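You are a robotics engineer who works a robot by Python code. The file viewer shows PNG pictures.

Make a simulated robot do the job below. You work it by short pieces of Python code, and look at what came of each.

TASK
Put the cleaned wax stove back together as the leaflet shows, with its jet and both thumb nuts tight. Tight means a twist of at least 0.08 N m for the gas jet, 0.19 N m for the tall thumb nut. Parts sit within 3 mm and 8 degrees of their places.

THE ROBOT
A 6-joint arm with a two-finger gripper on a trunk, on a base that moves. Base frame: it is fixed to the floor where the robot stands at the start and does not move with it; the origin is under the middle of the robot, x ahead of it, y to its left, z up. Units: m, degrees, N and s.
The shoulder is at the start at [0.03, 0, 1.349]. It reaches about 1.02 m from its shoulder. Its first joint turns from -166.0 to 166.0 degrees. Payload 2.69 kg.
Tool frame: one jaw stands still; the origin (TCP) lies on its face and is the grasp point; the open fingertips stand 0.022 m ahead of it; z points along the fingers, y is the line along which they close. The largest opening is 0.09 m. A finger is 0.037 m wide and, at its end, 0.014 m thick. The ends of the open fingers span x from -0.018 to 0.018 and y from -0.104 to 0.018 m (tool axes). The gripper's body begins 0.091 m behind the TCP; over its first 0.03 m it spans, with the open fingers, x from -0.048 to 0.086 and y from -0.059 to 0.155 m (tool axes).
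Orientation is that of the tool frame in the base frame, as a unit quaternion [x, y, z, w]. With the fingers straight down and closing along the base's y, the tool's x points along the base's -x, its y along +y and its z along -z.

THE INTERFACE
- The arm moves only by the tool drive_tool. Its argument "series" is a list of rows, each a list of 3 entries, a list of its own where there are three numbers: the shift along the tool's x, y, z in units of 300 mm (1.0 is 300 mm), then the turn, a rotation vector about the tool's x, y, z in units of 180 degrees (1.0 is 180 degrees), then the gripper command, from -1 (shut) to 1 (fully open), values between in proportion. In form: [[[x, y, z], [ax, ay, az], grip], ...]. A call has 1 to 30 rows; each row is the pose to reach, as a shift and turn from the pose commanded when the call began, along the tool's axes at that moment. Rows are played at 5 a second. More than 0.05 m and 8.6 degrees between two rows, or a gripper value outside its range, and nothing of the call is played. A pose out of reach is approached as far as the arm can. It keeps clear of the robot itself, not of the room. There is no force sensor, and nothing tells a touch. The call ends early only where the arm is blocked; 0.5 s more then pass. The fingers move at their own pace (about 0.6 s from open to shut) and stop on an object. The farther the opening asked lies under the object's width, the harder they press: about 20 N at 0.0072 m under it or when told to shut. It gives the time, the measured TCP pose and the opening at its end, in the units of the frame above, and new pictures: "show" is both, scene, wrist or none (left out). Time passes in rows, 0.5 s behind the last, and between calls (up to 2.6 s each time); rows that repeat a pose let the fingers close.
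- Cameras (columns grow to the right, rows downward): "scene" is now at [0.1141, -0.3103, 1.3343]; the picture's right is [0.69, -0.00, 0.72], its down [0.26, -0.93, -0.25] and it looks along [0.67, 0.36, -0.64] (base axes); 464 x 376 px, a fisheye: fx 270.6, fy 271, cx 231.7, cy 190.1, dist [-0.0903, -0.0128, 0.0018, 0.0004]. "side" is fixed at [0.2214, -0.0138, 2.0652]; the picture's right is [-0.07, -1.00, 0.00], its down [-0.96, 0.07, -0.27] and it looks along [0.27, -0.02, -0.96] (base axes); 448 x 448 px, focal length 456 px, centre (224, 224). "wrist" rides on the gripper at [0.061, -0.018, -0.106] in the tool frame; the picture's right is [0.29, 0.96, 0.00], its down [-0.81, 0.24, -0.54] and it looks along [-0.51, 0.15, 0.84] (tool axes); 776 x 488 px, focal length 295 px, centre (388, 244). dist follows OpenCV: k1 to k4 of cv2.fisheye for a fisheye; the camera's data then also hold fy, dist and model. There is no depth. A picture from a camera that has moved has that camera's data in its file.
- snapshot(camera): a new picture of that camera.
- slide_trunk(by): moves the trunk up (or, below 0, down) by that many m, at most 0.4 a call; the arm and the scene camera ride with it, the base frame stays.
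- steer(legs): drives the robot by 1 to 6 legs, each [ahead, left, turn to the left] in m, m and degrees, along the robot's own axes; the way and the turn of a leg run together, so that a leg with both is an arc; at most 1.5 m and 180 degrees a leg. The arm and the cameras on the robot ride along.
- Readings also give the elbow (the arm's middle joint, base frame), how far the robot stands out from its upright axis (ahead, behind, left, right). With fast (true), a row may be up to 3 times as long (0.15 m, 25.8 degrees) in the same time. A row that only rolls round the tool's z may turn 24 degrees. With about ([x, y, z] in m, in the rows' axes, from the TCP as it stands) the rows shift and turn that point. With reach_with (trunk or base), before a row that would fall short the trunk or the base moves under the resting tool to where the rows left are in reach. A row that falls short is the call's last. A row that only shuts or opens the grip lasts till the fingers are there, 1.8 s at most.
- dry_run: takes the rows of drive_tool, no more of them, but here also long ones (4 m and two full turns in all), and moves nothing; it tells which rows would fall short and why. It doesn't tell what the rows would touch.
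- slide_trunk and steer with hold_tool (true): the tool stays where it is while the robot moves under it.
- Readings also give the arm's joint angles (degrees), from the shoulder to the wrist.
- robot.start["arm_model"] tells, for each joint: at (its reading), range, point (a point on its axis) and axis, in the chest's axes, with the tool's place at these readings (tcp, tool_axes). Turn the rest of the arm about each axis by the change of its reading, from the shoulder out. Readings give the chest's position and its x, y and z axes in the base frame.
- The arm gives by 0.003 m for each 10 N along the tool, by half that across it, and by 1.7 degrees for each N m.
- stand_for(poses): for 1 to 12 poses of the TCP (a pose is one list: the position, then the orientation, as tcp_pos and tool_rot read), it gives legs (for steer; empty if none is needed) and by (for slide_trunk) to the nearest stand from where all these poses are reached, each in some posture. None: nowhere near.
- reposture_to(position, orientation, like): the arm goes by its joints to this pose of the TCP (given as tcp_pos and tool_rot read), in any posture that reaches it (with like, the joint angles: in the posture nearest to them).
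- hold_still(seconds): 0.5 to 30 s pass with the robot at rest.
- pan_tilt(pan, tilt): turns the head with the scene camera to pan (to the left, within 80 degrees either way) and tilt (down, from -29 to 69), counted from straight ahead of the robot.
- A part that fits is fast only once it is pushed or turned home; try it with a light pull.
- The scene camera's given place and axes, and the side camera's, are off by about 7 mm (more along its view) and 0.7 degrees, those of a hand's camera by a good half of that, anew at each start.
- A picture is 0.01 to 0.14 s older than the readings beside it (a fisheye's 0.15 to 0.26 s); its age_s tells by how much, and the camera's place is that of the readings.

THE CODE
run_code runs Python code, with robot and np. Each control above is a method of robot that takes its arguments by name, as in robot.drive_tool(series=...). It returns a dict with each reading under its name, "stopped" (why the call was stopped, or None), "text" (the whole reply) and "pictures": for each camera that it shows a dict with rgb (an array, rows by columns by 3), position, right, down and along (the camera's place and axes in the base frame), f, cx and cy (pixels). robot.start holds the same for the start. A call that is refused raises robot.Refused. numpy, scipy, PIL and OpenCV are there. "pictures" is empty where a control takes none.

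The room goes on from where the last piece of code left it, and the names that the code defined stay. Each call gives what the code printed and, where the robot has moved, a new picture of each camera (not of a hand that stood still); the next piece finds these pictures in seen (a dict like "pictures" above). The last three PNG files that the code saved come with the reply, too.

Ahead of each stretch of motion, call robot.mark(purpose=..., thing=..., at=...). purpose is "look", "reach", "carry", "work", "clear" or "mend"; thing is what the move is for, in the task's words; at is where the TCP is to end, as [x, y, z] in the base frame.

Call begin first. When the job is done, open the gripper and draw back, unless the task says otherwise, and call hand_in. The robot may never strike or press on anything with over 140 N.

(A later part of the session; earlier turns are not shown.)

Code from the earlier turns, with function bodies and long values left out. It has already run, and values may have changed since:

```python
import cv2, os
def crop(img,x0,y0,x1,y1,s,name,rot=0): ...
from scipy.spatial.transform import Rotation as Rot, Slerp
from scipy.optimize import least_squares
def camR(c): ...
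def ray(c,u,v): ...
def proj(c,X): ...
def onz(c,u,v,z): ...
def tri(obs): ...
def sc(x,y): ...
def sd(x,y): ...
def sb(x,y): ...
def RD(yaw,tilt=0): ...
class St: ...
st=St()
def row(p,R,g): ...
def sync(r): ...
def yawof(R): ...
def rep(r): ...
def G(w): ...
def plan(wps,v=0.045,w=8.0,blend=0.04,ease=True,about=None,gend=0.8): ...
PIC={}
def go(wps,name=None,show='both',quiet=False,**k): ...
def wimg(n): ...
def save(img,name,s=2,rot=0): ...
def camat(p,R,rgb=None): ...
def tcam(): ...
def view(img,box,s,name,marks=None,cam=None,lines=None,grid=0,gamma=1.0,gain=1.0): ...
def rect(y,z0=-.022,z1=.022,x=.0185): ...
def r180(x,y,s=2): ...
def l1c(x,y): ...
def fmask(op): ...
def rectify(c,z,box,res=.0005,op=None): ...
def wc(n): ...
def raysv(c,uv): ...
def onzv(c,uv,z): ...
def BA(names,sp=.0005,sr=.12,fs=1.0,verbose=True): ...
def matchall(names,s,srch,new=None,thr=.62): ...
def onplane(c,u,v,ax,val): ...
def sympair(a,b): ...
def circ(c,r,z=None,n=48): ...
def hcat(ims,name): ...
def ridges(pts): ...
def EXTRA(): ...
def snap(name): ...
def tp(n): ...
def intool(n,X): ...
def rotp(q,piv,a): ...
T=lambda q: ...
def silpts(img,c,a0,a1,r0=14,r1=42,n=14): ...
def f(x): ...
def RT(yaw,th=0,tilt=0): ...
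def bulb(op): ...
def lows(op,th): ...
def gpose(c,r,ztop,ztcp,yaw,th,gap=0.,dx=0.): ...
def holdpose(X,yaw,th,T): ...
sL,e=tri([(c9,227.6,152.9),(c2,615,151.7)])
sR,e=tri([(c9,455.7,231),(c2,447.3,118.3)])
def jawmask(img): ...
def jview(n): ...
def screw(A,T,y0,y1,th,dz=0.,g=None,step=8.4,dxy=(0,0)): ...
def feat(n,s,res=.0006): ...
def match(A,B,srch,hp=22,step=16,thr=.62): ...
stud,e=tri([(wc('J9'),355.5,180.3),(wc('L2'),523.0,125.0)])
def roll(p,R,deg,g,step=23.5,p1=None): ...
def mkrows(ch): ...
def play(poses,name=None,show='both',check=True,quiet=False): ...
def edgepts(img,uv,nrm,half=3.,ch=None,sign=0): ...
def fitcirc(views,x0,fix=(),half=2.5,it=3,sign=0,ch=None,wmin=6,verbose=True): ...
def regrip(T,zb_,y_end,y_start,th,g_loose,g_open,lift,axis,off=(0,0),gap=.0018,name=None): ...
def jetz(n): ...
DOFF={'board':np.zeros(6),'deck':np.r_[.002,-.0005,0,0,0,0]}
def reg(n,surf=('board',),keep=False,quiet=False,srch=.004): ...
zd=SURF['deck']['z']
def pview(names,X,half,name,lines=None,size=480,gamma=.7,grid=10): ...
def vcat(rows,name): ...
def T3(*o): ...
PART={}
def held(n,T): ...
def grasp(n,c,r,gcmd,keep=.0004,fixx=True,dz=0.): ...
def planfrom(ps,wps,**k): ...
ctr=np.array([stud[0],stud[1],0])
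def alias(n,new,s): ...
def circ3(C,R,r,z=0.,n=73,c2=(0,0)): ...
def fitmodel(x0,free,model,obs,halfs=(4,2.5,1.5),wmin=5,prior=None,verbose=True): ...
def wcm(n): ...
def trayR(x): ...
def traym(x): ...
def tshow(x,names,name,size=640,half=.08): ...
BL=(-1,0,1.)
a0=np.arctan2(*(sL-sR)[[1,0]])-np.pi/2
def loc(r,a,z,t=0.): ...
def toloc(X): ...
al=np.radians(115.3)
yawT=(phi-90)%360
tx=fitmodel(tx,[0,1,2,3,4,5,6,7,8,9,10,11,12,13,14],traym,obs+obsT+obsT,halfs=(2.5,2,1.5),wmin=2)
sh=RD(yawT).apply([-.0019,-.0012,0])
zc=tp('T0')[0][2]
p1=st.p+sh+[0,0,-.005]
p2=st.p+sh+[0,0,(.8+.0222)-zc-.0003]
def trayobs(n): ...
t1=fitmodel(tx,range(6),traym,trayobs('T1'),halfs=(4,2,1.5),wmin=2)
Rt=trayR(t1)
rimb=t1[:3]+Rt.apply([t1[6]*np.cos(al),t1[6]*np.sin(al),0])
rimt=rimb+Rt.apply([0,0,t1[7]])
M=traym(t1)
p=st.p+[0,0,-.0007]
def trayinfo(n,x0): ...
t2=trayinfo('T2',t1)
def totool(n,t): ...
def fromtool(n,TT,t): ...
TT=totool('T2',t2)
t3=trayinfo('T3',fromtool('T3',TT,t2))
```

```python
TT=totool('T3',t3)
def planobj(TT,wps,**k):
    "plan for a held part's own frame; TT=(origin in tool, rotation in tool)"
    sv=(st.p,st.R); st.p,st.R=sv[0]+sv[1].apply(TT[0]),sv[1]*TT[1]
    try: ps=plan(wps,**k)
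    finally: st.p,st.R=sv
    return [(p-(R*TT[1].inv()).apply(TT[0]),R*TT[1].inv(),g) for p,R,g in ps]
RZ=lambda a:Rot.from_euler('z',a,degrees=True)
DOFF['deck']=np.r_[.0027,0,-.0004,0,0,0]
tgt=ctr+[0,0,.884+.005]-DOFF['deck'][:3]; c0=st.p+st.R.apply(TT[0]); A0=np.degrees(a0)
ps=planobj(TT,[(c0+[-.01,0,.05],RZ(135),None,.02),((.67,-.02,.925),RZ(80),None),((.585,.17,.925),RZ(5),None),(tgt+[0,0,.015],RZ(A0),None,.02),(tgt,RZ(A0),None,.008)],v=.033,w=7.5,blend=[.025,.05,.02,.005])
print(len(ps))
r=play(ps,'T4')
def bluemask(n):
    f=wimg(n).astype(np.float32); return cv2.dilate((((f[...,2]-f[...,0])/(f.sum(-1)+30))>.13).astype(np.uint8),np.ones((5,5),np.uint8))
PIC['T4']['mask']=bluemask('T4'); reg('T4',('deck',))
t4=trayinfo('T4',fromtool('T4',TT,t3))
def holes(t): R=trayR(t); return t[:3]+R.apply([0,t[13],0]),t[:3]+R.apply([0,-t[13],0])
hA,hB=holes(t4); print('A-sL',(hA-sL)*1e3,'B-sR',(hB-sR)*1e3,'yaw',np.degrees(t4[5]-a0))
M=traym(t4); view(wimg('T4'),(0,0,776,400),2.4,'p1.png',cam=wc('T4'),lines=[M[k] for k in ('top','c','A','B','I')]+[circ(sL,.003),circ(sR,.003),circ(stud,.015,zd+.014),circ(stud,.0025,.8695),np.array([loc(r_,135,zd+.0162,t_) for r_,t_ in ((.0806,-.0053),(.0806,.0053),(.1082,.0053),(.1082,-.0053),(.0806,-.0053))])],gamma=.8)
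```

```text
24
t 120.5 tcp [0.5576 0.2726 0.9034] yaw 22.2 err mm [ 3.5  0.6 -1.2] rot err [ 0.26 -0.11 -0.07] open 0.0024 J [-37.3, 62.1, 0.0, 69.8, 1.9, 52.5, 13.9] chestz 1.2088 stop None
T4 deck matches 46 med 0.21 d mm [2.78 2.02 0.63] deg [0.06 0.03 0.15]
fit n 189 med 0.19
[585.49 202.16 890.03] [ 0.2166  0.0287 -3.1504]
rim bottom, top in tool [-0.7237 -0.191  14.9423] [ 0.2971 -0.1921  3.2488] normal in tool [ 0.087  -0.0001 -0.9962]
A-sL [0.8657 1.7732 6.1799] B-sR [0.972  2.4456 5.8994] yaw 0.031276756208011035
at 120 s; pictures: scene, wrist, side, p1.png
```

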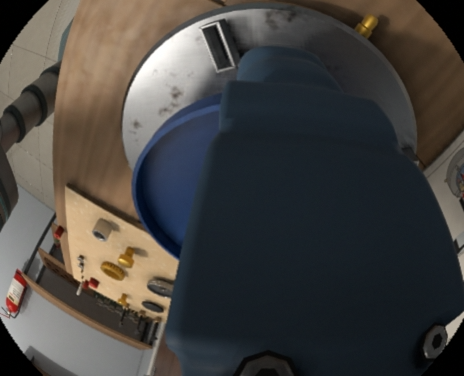

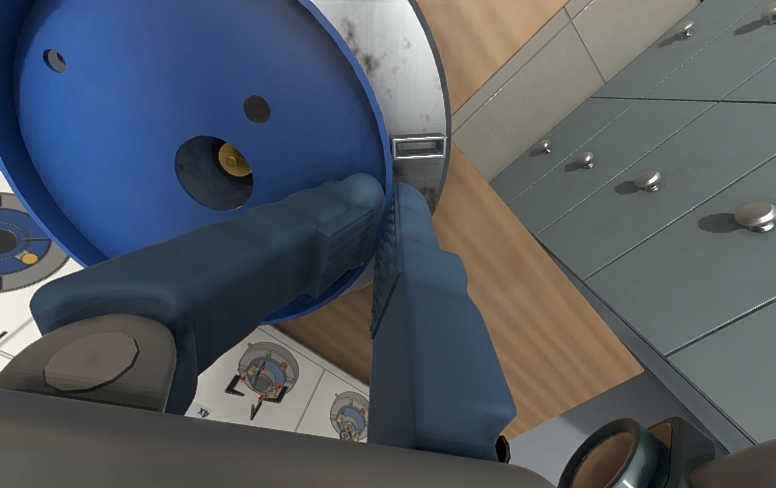

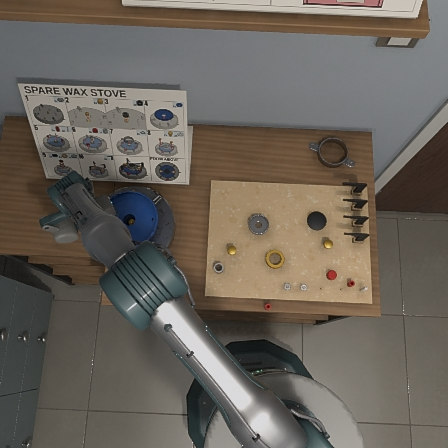

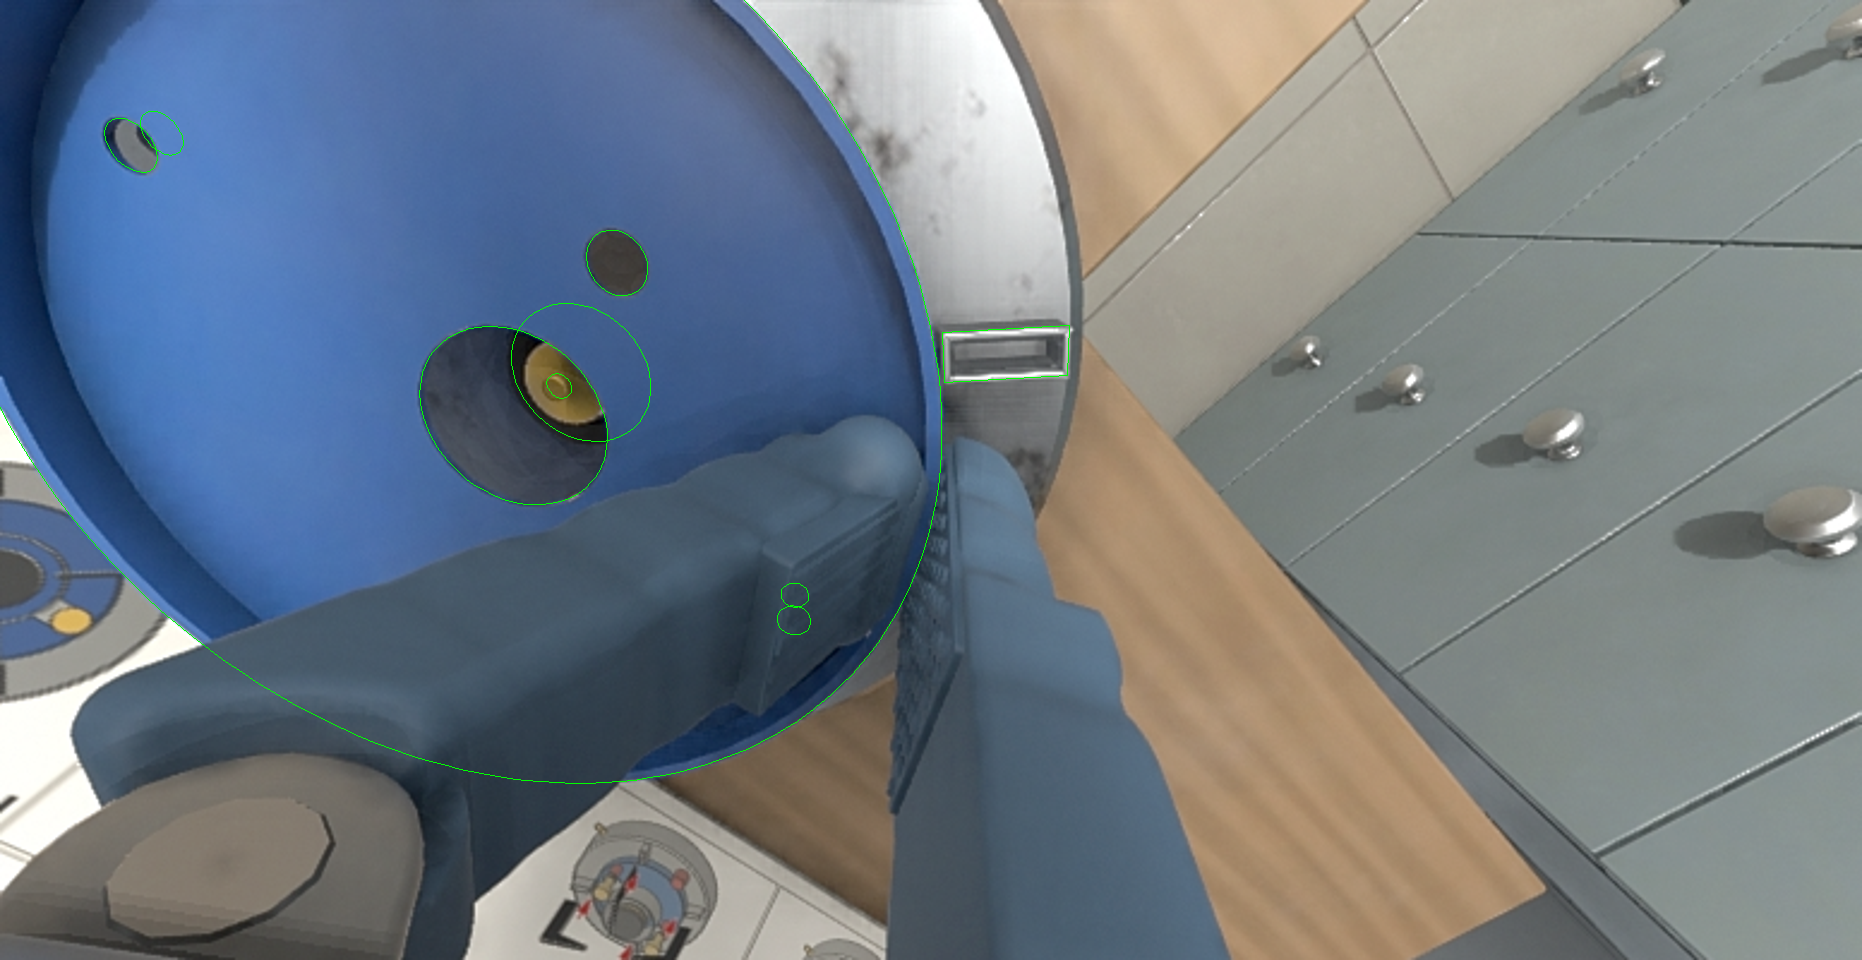

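```python
sL,e=T3(('J9',227.6,152.9),('L2',615,151.7),('J14',325.8,63.3)); print(sL,e)
sL,e=T3(('J9',227.6,152.9),('L2',615,151.7)); print(sL,e)
sR,e=T3(('J9',455.7,231),('L2',447.3,118.3)); print(sR,e,(sL+sR)/2,stud)
a0=np.arctan2(*(sL-sR)[[1,0]])-np.pi/2; print(np.degrees(a0))
TT=totool('T4',t4); hA,hB=holes(t4); e=((hA-sL)+(hB-sR))/2; print(e*1e3)
p=st.p-[e[0],e[1],0]
r=play([(p+[0,0,-.002],st.R,-1),(p+[0,0,-.004],st.R,-1),(p+[0,0,-e[2]+.0008],st.R,-1)],'T5')
DOFF['deck']=PIC['T4']['d'].copy(); PIC['T5']['mask']=bluemask('T5'); reg('T5',('deck',))
t5=trayinfo('T5',fromtool('T5',TT,t4)); hA,hB=holes(t5); print('A-sL',(hA-sL)*1e3,'B-sR',(hB-sR)*1e3)
def tv(n,t):
    M=traym(t); L=[M[k] for k in ('top','c','B','I')]+[circ(sR,.0021),circ(stud,.015,zd+.014),circ(stud,.0025,.8695),np.array([loc(r_,135,zd+.0162,t_) for r_,t_ in ((.0806,-.0053),(.0806,.0053),(.1082,.0053),(.1082,-.0053),(.0806,-.0053))])]
    hcat([view(wimg(n),(20,30,90,90),10,None,cam=wc(n),lines=L,gamma=.8),view(wimg(n),(165,120,265,220),6,None,cam=wc(n),lines=L,gamma=.7),view(wimg(n),(380,110,480,210),6,None,cam=wc(n),lines=L)],'p1.png')
tv('T5',t5)
```

```text
[0.5885 0.2636 0.8836] [0.0002, 0.0, 0.0002]
[0.5885 0.2635 0.8838] [0.0, 0.0]
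[0.5813 0.1366 0.8837] [0.0002, 0.0002] [0.5849 0.2001 0.8837] [0.5851 0.2001 0.8606]
-3.2283744619834533
[0.5785 2.1108 6.2856]
t 121.3 tcp [0.5555 0.2689 0.8984] yaw 22.0 err mm [ 2.  -1.  -0.8] rot err [-0.19 -0.2  -0.16] open 0.0024 J [-37.3, 62.3, 0.0, 70.3, 1.5, 51.9, 14.2] chestz 1.2088 stop None
T5 deck matches 48 med 0.17 d mm [2.44 0.65 0.12] deg [ 0.03  0.05 -0.02]
fit n 188 med 0.18
[584.4  198.58 884.22] [ 0.0866 -0.0486 -3.3074]
rim bottom, top in tool [-0.7483 -0.2079 14.9618] [ 0.2811 -0.1823  3.2692] normal in tool [ 0.0877  0.0022 -0.9961]
A-sL [-0.445  -1.8649  0.5162] B-sR [-0.5749 -1.0768  0.4355]
at 121 s; pictures: scene, wrist, side, p1.png
```

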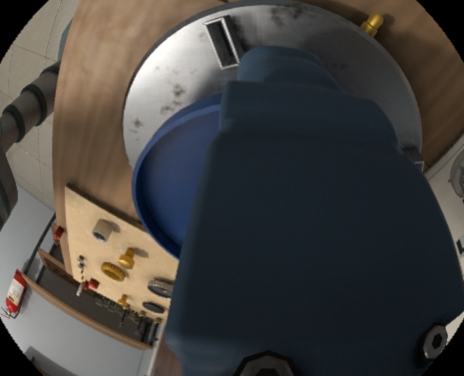

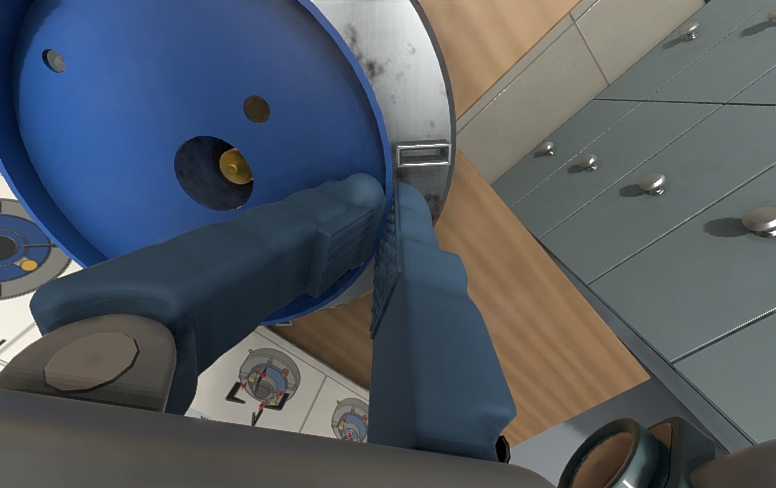

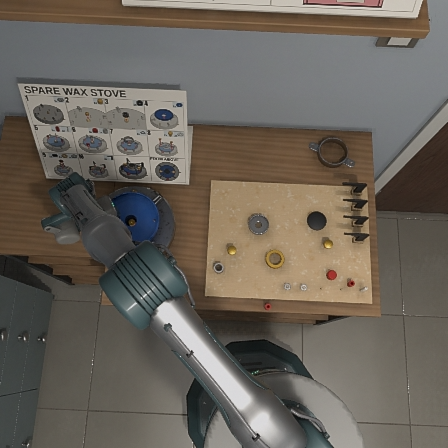

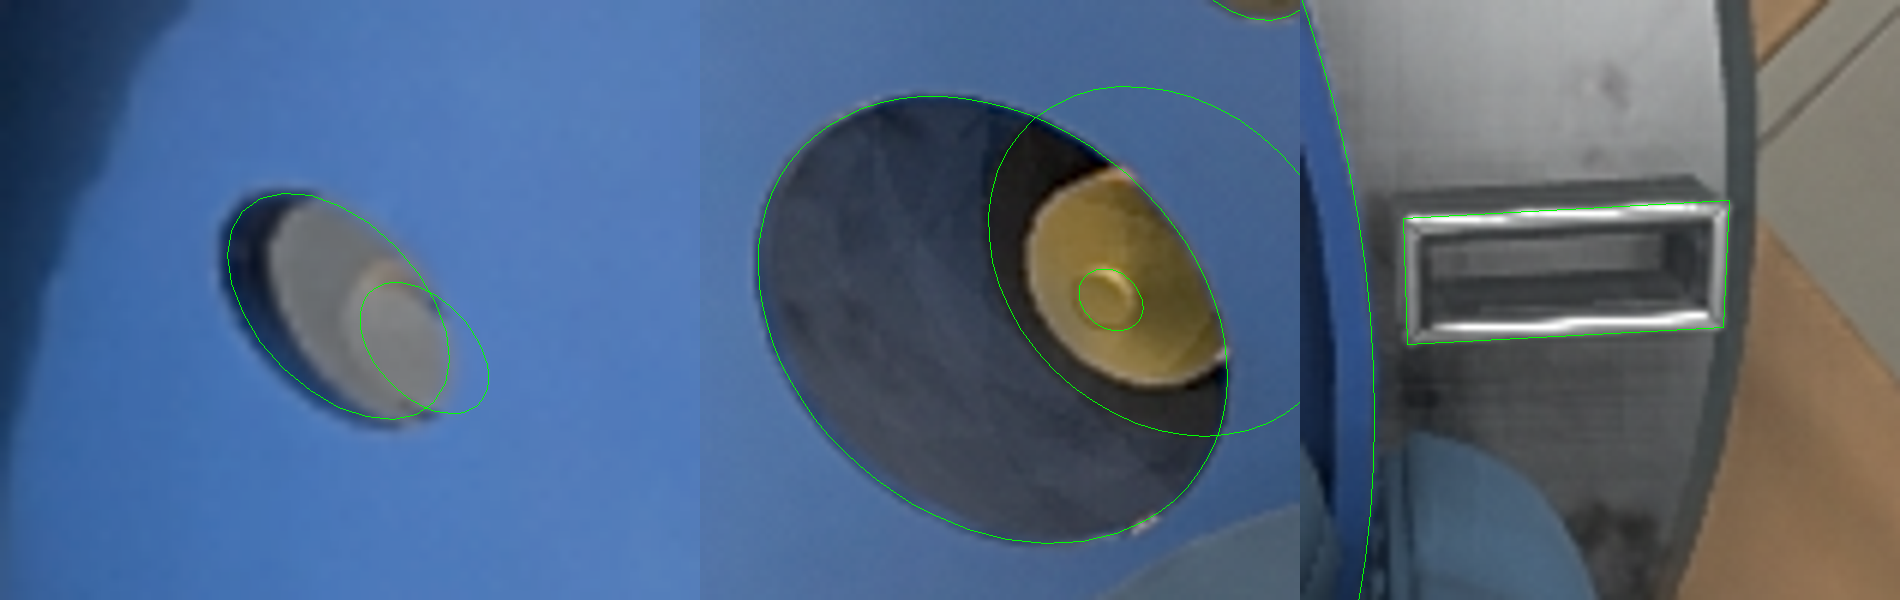

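```python
p=st.p+[.0003,.0008,0]
r=play([(p,st.R,-1),(p+[0,0,-.0015],st.R,-1),(p+[0,0,-.003],st.R,-1),(p+[0,0,-.0045],st.R,-1)],'T6')
PIC['T6']['mask']=bluemask('T6'); reg('T6',('deck',))
t6=trayinfo('T6',fromtool('T6',TT,t5)); hA,hB=holes(t6); print('A-sL',(hA-sL)*1e3,'B-sR',(hB-sR)*1e3); tv('T6',t6)
```

```text
t 122.4 tcp [0.5563 0.2684 0.893 ] yaw 22.1 err mm [ 2.5 -2.3 -1.7] rot err [-0.19 -0.2  -0.05] open 0.0024 J [-37.3, 62.8, 0.0, 70.2, 1.5, 51.6, 14.2] chestz 1.2088 stop None
T6 deck matches 48 med 0.18 d mm [ 1.99  0.44 -0.53] deg [0.08 0.05 0.16]
fit n 185 med 0.19
[584.58 199.26 878.75] [-0.0505 -0.0972 -3.0864]
rim bottom, top in tool [-0.8228 -0.2606 15.476 ] [ 0.2021 -0.1967  3.7831] normal in tool [ 0.0873  0.0054 -0.9962]
A-sL [-0.509  -1.173  -5.1095] B-sR [-0.1528 -0.4121 -4.8937]
at 122 s; pictures: scene, wrist, side, p1.png
```

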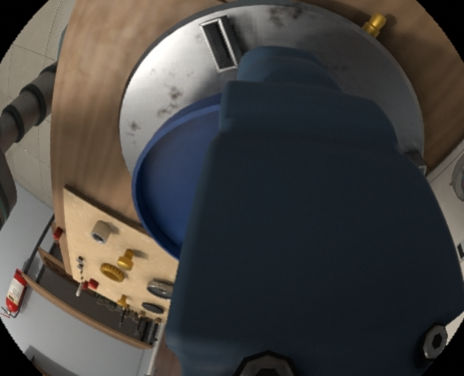

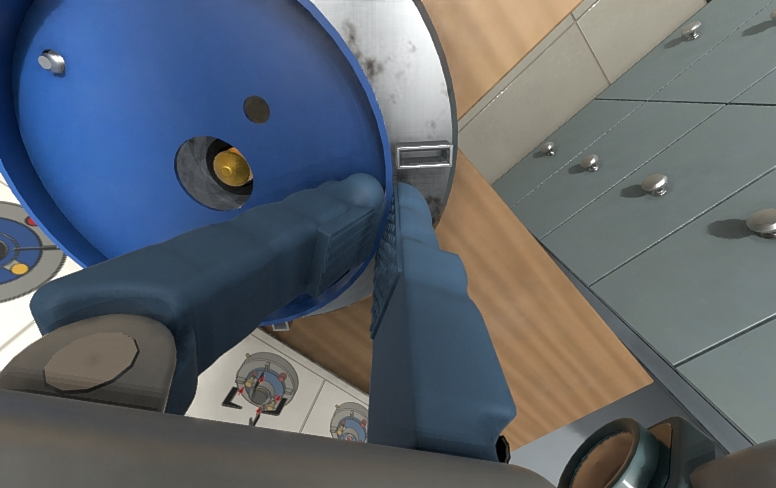

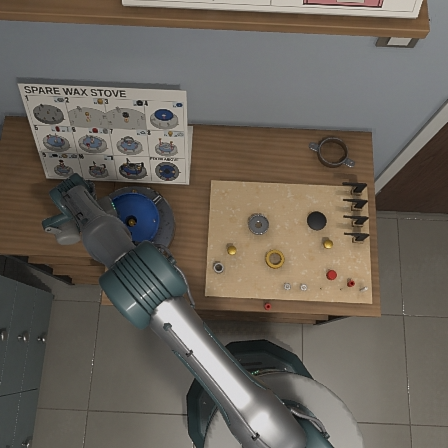

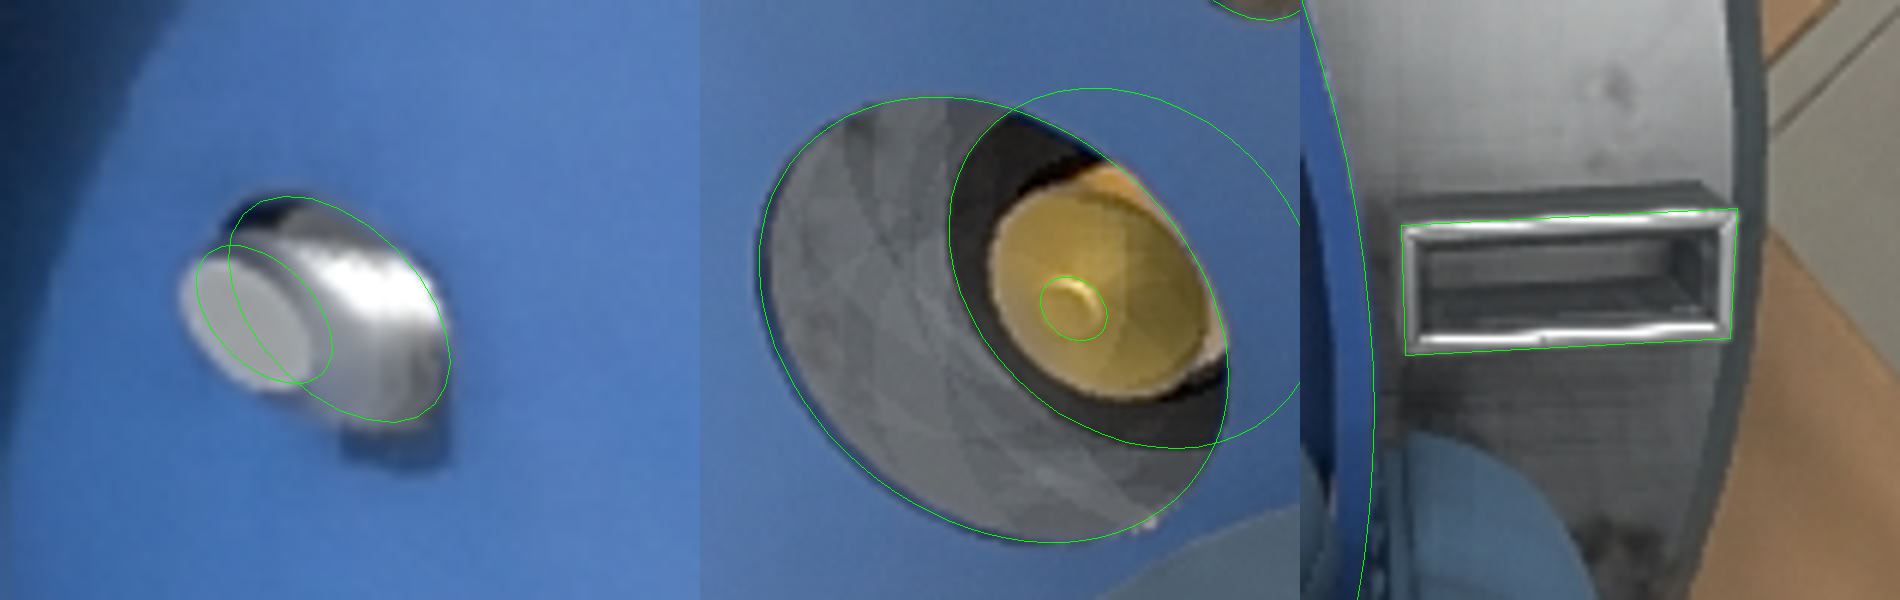

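```python
p=st.p+[.0003,.0003,0]
r=go([(p+[0,0,-.004],None,None),(p+[0,0,-.0257],None,None)],'T7',v=.0038,ease=False,blend=.001)
PIC['T7']['mask']=bluemask('T7'); reg('T7',('deck',))
t7=trayinfo('T7',fromtool('T7',TT,t6)); hA,hB=holes(t7); print('A-sL',(hA-sL)*1e3,'B-sR',(hB-sR)*1e3,'above deck',(t7[2]-zd)*1e3); tv('T7',t7)
```

```text
t 124.3 tcp [0.5556 0.27   0.8695] yaw 22.1 err mm [ 1.5 -1.   0.5] rot err [-0.19 -0.2  -0.05] open 0.0024 J [-37.3, 65.3, 0.0, 69.0, 1.6, 50.3, 14.2] chestz 1.2088 stop None
T7 deck matches 39 med 0.26 d mm [1.89 1.13 1.99] deg [0.04 0.09 0.32]
fit n 181 med 0.19
[584.91 200.42 856.07] [ 0.6596 -0.3918 -3.0332]
rim bottom, top in tool [-0.8402 -0.138  14.2349] [ 0.3053 -0.1888  2.5531] normal in tool [ 0.0976 -0.0043 -0.9952]
A-sL [ -0.24    -0.0091 -26.9857] B-sR [  0.2385   0.7541 -28.3668] above deck 12.041194460156168
at 124 s; pictures: scene, wrist, side, p1.png
```

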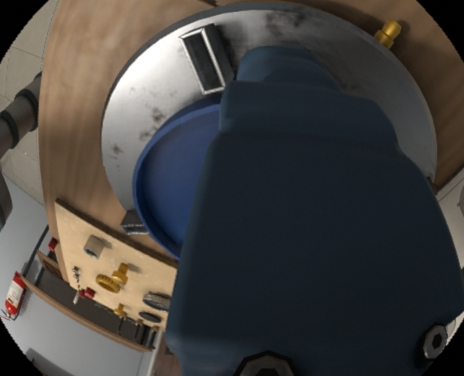

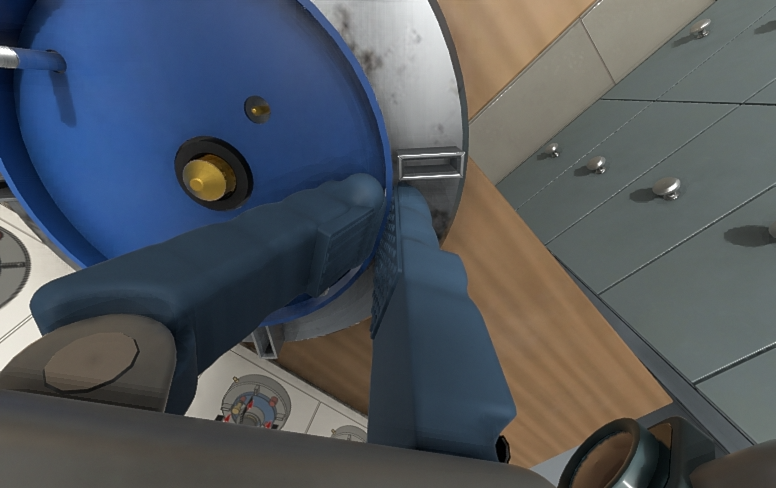

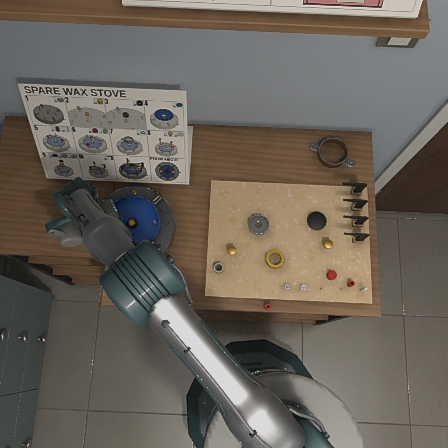

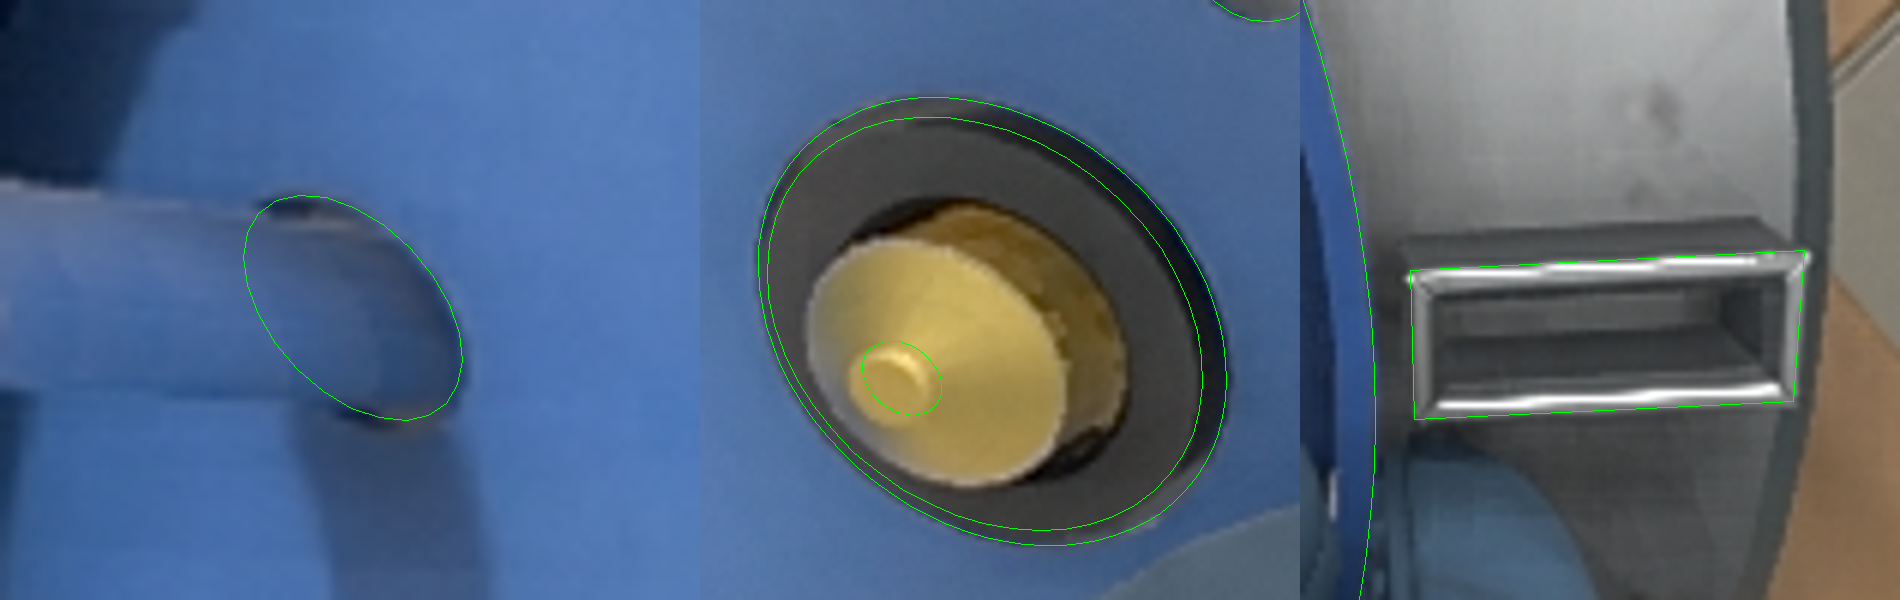

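```python
p=st.p+RD(22).apply([0,.0005,0])
r=play([(p,st.R,G(.0075)),(p,st.R,G(.0075))],'T8')
PIC['T8']['mask']=bluemask('T8'); reg('T8',('deck',))
t0=t7.copy(); t0[:6]=[stud[0],stud[1],zd,0,0,a0]
t8=trayinfo('T8',t0); print('above deck',(t8[2]-zd)*1e3)
```

```text
t 125.1 tcp [0.5578 0.2701 0.8689] yaw 22.1 err mm [ 3.9 -1.3 -0.1] rot err [-0.21 -0.09 -0.05] open 0.0079 J [-37.3, 65.5, 0.0, 68.7, 1.6, 50.4, 14.2] chestz 1.2088 stop None
T8 deck matches 38 med 0.20 d mm [2.03 0.9  1.49] deg [0.03 0.06 0.27]
fit n 206 med 0.18
[585.32 199.81 845.03] [-0.2261 -0.201  -3.2617]
rim bottom, top in tool [-2.2435 -1.1389 25.6935] [-1.2076 -1.0417 14.0018] normal in tool [ 0.0883  0.0083 -0.9961]
above deck 1.00402261993926
at 125 s; pictures: scene, wrist, side, p1.png
```

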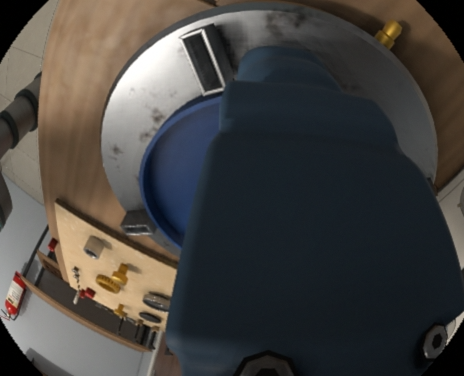

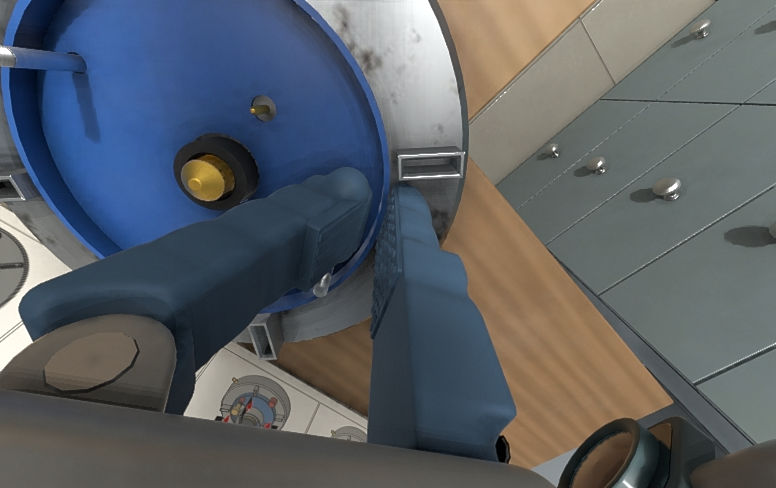

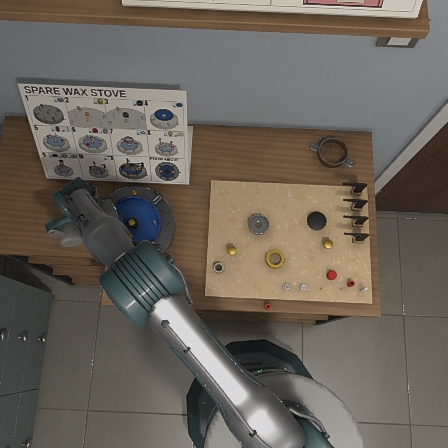

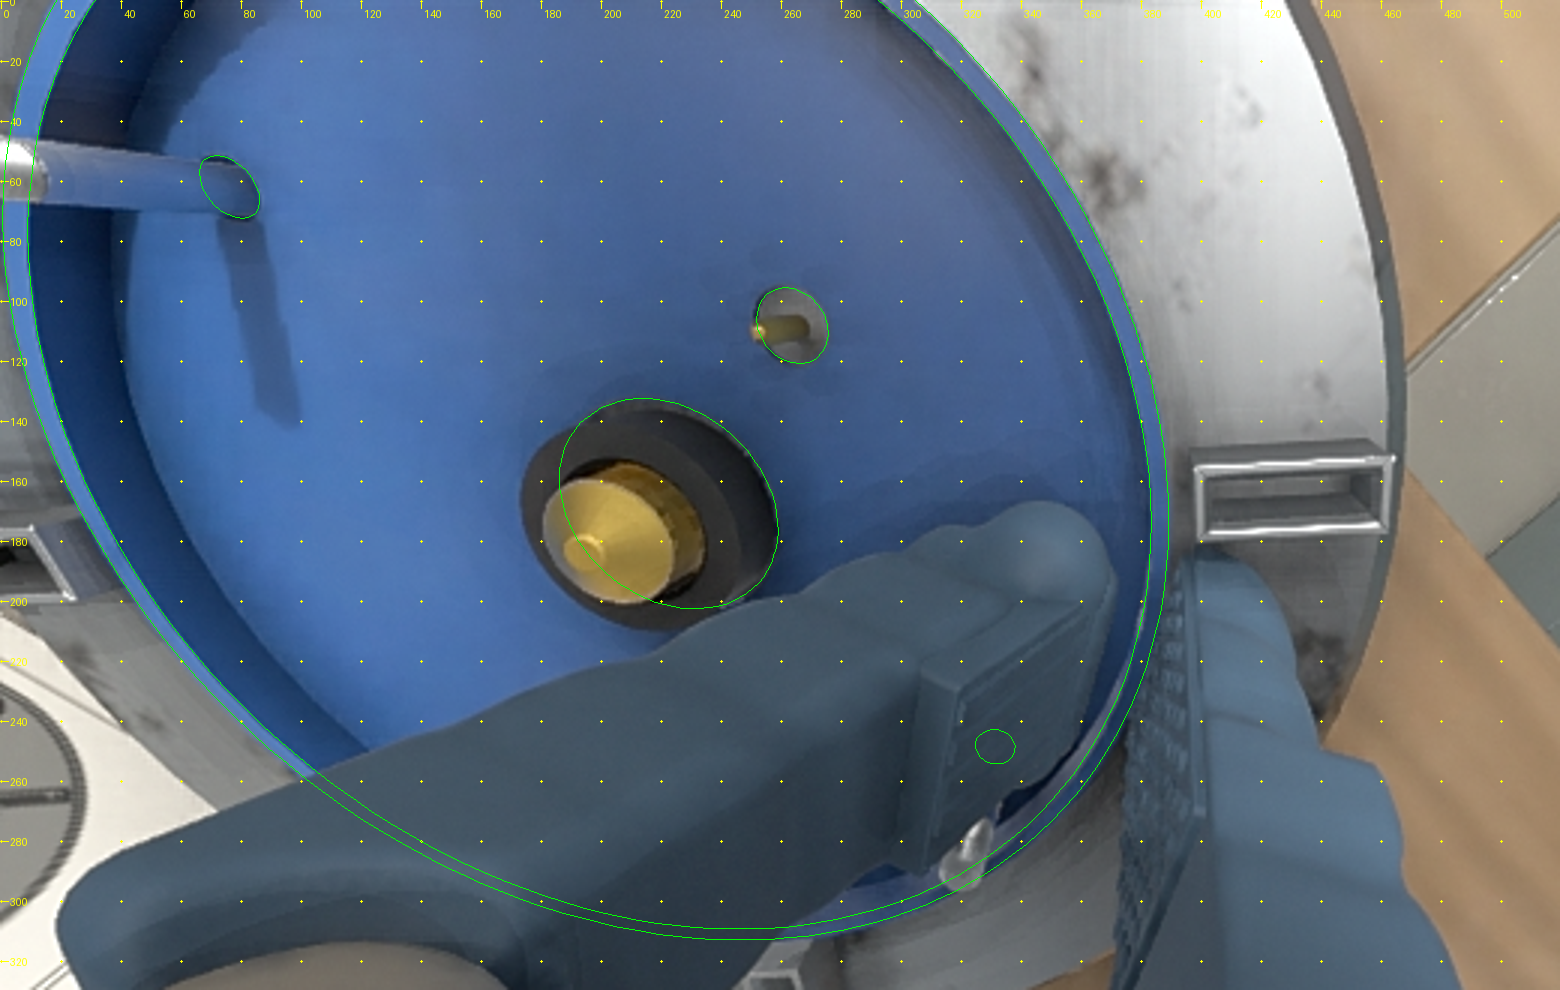

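```python
AM=robot.start['arm_model']; AX=np.array(AM['axis']); PT=np.array(AM['point']); Q0=np.array(AM['at']); RG=np.array(AM['range'])
def fk(q,chest):
    p=np.array(AM['tcp']); R=Rot.from_matrix(np.array(AM['tool_axes']).T)
    for i in (6,5,4,3,1,0):
        Ri=Rot.from_rotvec(AX[i]/np.linalg.norm(AX[i])*np.radians(q[i]-Q0[i])); p=PT[i]+Ri.apply(p-PT[i]); R=Ri*R
    return p+chest,R
IDX=[0,1,3,4,5,6]
def ik(p,R,cz,q0=None):
    chest=np.array([.0006,-.1405,cz])
    if q0 is None:
        j1=-np.degrees(np.arctan2(p[1]+.1405,p[0]-.03)); q0=np.array([j1,45,0,95,0,40,(-j1-yawof(R)+180)%360-180])
    def f(x):
        q=np.zeros(7); q[IDX]=x; a,b=fk(q,chest); return np.r_[a-p,(b*R.inv()).as_rotvec()*.3]
    o=least_squares(f,np.array(q0)[IDX]); q=np.zeros(7); q[IDX]=o.x; return np.round(q,0),round(float(np.abs(o.fun).max()),4)
print(ik(st.p,st.R,1.209))
alias('C0','C0b','board')
X,e=T3(('L1',367.3,85),('J0',602,354.3),('J4',598.5,353.3)); print('sp2',X,e)
V=[(wc(n),None) for n in ('L1','J0','J4')]
PART['sp2']=fitcirc(V,[*X,.009],half=1.5); fitcirc(V,[*X,.0037],half=1.2)
X,e=T3(('L1',629.3,112.7),('J9',520.7,384.6)); print('sp1',X,e)
V=[(wc(n),None) for n in ('L1','J9','J12b')]
PART['sp1']=fitcirc(V,[*X,.009],half=1.5)
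X,e=T3(('L1',411.3,135),('J0',548,340),('J9',634.3,367.7)); print('knob',X,e)
V=[(wc(n),None) for n in ('L1','J0','J1','J4')]
PART['knob']=fitcirc(V,[*X,.0125],half=1.5)
X,e=T3(('L1',332.6,46.5),('J0',649.3,385.3),('J4',645,379.5)); print('ign top',X,e); PART['ign']=np.r_[X,.0045]
print('wire',T3(('J0',654.6,391.6),('J4',652,385.7),('L1',331.8,46.5)))
X,e=T3(('L1',605.5,278),('J0',234.5,332.5),('J9',553,315.5)); print('nut1',X,e)
PART['nut1']=fitcirc([(wc(n),None) for n in ('L1','J0','J9')],[*X,.0135],half=1.5)
X,e=T3(('J0',557.5,277.5),('J4',567.5,288.7)); PART['nut2']=fitcirc([(wc(n),None) for n in ('J0','J1','J4','J9')],[*onz(wc('J0'),557.5,277.5,PART['nut1'][2]),.0135],half=2)
for cz in (1.21,1.12,1.06,1.0):
    print(cz)
    for n,p,R in [('sp1',(.333,-.15,.825),RT(0)),('sp1 up',(.333,-.15,.95),RT(0)),('washer',(.38,-.21,.835),RT(0,10)),('stove',(.585,.2,.9),RT(0)),('stove up',(.585,.27,1.0),RT(0)),('shield',(.77,-.39,.83),RT(0))]:
        print('  ',n,*ik(np.array(p),R,cz))
```

```text
(array([-37.,  66.,   0.,  68.,   2.,  51.,  14.]), 0.0)
C0b board matches 514 med 0.21 d mm [ 0.75 -0.03 -0.78] deg [ 0.07 -0.01  0.12]
sp2 [ 0.3794 -0.3885  0.8314] [0.0002, 0.0002, 0.0]
circle [ 379.74 -388.42  831.98    7.99] n 216 med 0.11
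circle [ 379.67 -388.45  831.79    3.66] n 216 med 0.20
sp1 [ 0.3332 -0.1553  0.8207] [0.0001, 0.0001]
circle [ 333.49 -154.95  820.77    8.02] n 216 med 0.18
knob [ 0.4066 -0.3393  0.8272] [0.0008, 0.0004, 0.001]
circle [ 407.22 -339.25  827.36   12.79] n 288 med 0.27
ign top [ 0.3609 -0.4174  0.8556] [0.0001, 0.0002, 0.0002]
wire (array([ 0.3612, -0.4175,  0.8618]), [0.0002, 0.0004, 0.0005])
nut1 [ 0.4921 -0.0678  0.8375] [0.0006, 0.0002, 0.0005]
circle [492.65 -68.06 837.99  12.37] n 216 med 0.19
circle [ 492.21 -337.69  838.05   12.39] n 288 med 0.20
1.21
   sp1 [  2.  51.   0. 141.  -1. -11.  -2.] 0.0
   sp1 up [  2.  27.   0. 146.   1.   7.  -3.] 0.0
   washer [ 18.  50.   0. 131.  77.  10. -95.] 0.0
   stove [-31.  59.   0.  79.   0.  43.  31.] 0.0
   stove up [-36.  55.   0.  69.   0.  56.  36.] 0.0
   shield [ 19.  95.   0.  12.   0.  73. -19.] 0.0063
1.12
   sp1 [  2.  34.   0. 145.   7.   1. -10.] 0.0
   sp1 up [  2.  10.   0. 145.   0.  24.  -3.] 0.0
   washer [ 18.  35.   0. 135.  37.  16. -54.] 0.0
   stove [-31.  50.   0.  80.   0.  50.  31.] 0.0
   stove up [-36.  49.   0.  66.   0.  65.  36.] 0.0
   shield [ 19.  87.   0.  14.   0.  79. -19.] 0.0
1.06
   sp1 [  2.  22.   0. 146.   1.  12.  -3.] 0.0
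   sp1 up [  2.   1.   0. 142.   0.  37.  -3.] 0.0
   washer [ 18.  25.   0. 136.  24.  24. -41.] 0.0
   stove [-31.  46.   0.  79.   0.  56.  31.] 0.0
   stove up [-36.  46.   0.  61.   0.  72.  36.] 0.0
   shield [ 19.  80.   0.  20.   0.  80. -19.] 0.0
1.0
   sp1 [  2.  11.   0. 145.   0.  23.  -3.] 0.0
   sp1 up [  2.  -6.   0. 138.   0.  48.  -3.] 0.0
   washer [ 18.  17.   0. 135.  18.  33. -33.] 0.0
   stove [-31.  42.   0.  76.   0.  62.  31.] 0.0
   stove up [-36.  45.   0.  55.   0.  80.  36.] 0.0
   shield [ 19.  80.   0.  11.   0.  89. -19.] 0.0005
at 125 s; pictures: none, as the robot has not moved
```

```python
robot.mark(purpose='clear',thing='blue tray',at=[0.47,0.08,0.955])
r=go([(st.p+[0,0,.02],None,None,.012),(st.p+[0,0,.075],RT(18),G(.012),.03),((.47,.08,.955),RT(0),G(.024))],'S0',blend=[.005,.03])
robot.mark(purpose='reach',thing='red spacer',at=[0.47,0.08,0.955])
r0=r; r=robot.slide_trunk(by=-0.19,hold_tool=True); print(r['text']); st.r=r
snap('S1'); PIC['S0']['mask']=bluemask('S0'); PIC['S1']['mask']=bluemask('S1')
reg('S0',('board',)); reg('S1',('board',),srch=.008)
```

```text
t 127.9 tcp [0.4739 0.0792 0.9555] yaw -0.2 err mm [ 3.9 -0.8  0.5] rot err [-0.11 -0.23 -0.23] open 0.0239 J [-26.1, 37.6, 0.0, 114.5, -0.4, 27.7, 26.7] chestz 1.2092 stop None
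t: 131.2
tcp_pos: [0.4741, 0.0779, 0.9568]
tool_rot: [0.002, 1.0, -0.001, 0.002]
opening: 0.0239
joint angles: [-26.1, 18.8, 0.0, 108.4, -0.2, 52.5, 26.5]
elbow: [0.1825, -0.0619, 1.3917]
trunk travel left (down, up): [-0.088, 0.452]
robot x, y, heading: [0.0013, -0.1409, 0.1]
stands out: [0.533, 0.27, 0.325, 0.27]
chest position: [0.0031, -0.1369, 1.0199]
chest axes: [[1.0, 0.0012, -0.0024], [-0.0012, 1.0, -0.001], [0.0024, 0.001, 1.0]]
head pan, tilt: [5.0, 45.0]
S0 board matches 499 med 0.20 d mm [ 1.05  1.09 -0.2 ] deg [-0.11 -0.03  0.02]
S1 board matches 501 med 0.20 d mm [1.67 1.24 1.43] deg [-0.08 -0.07  0.02]
at 131 s; pictures: scene, wrist, side
```

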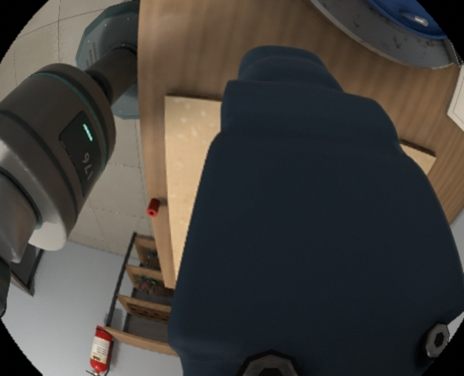

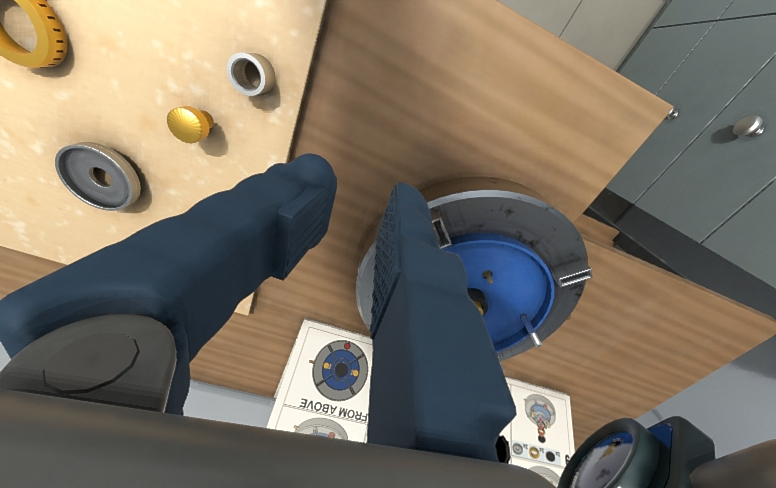

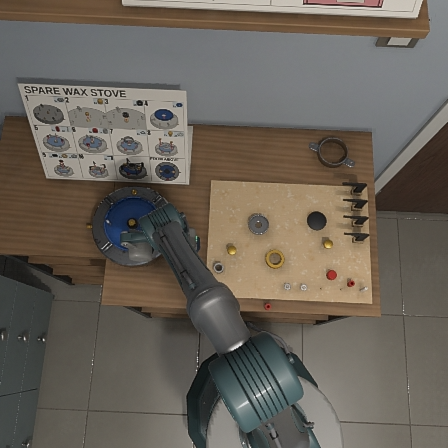

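```python
r=robot.snapshot(camera='side'); im=r['pictures']['side']['rgb']
save(im,'p1.png',s=2)
save(wimg('S1'),'p2.png',s=2)
save(wimg('L1'),'p3.png',s=2)
```

```text
at 131 s; pictures: p1.png, p2.png, p3.png
```

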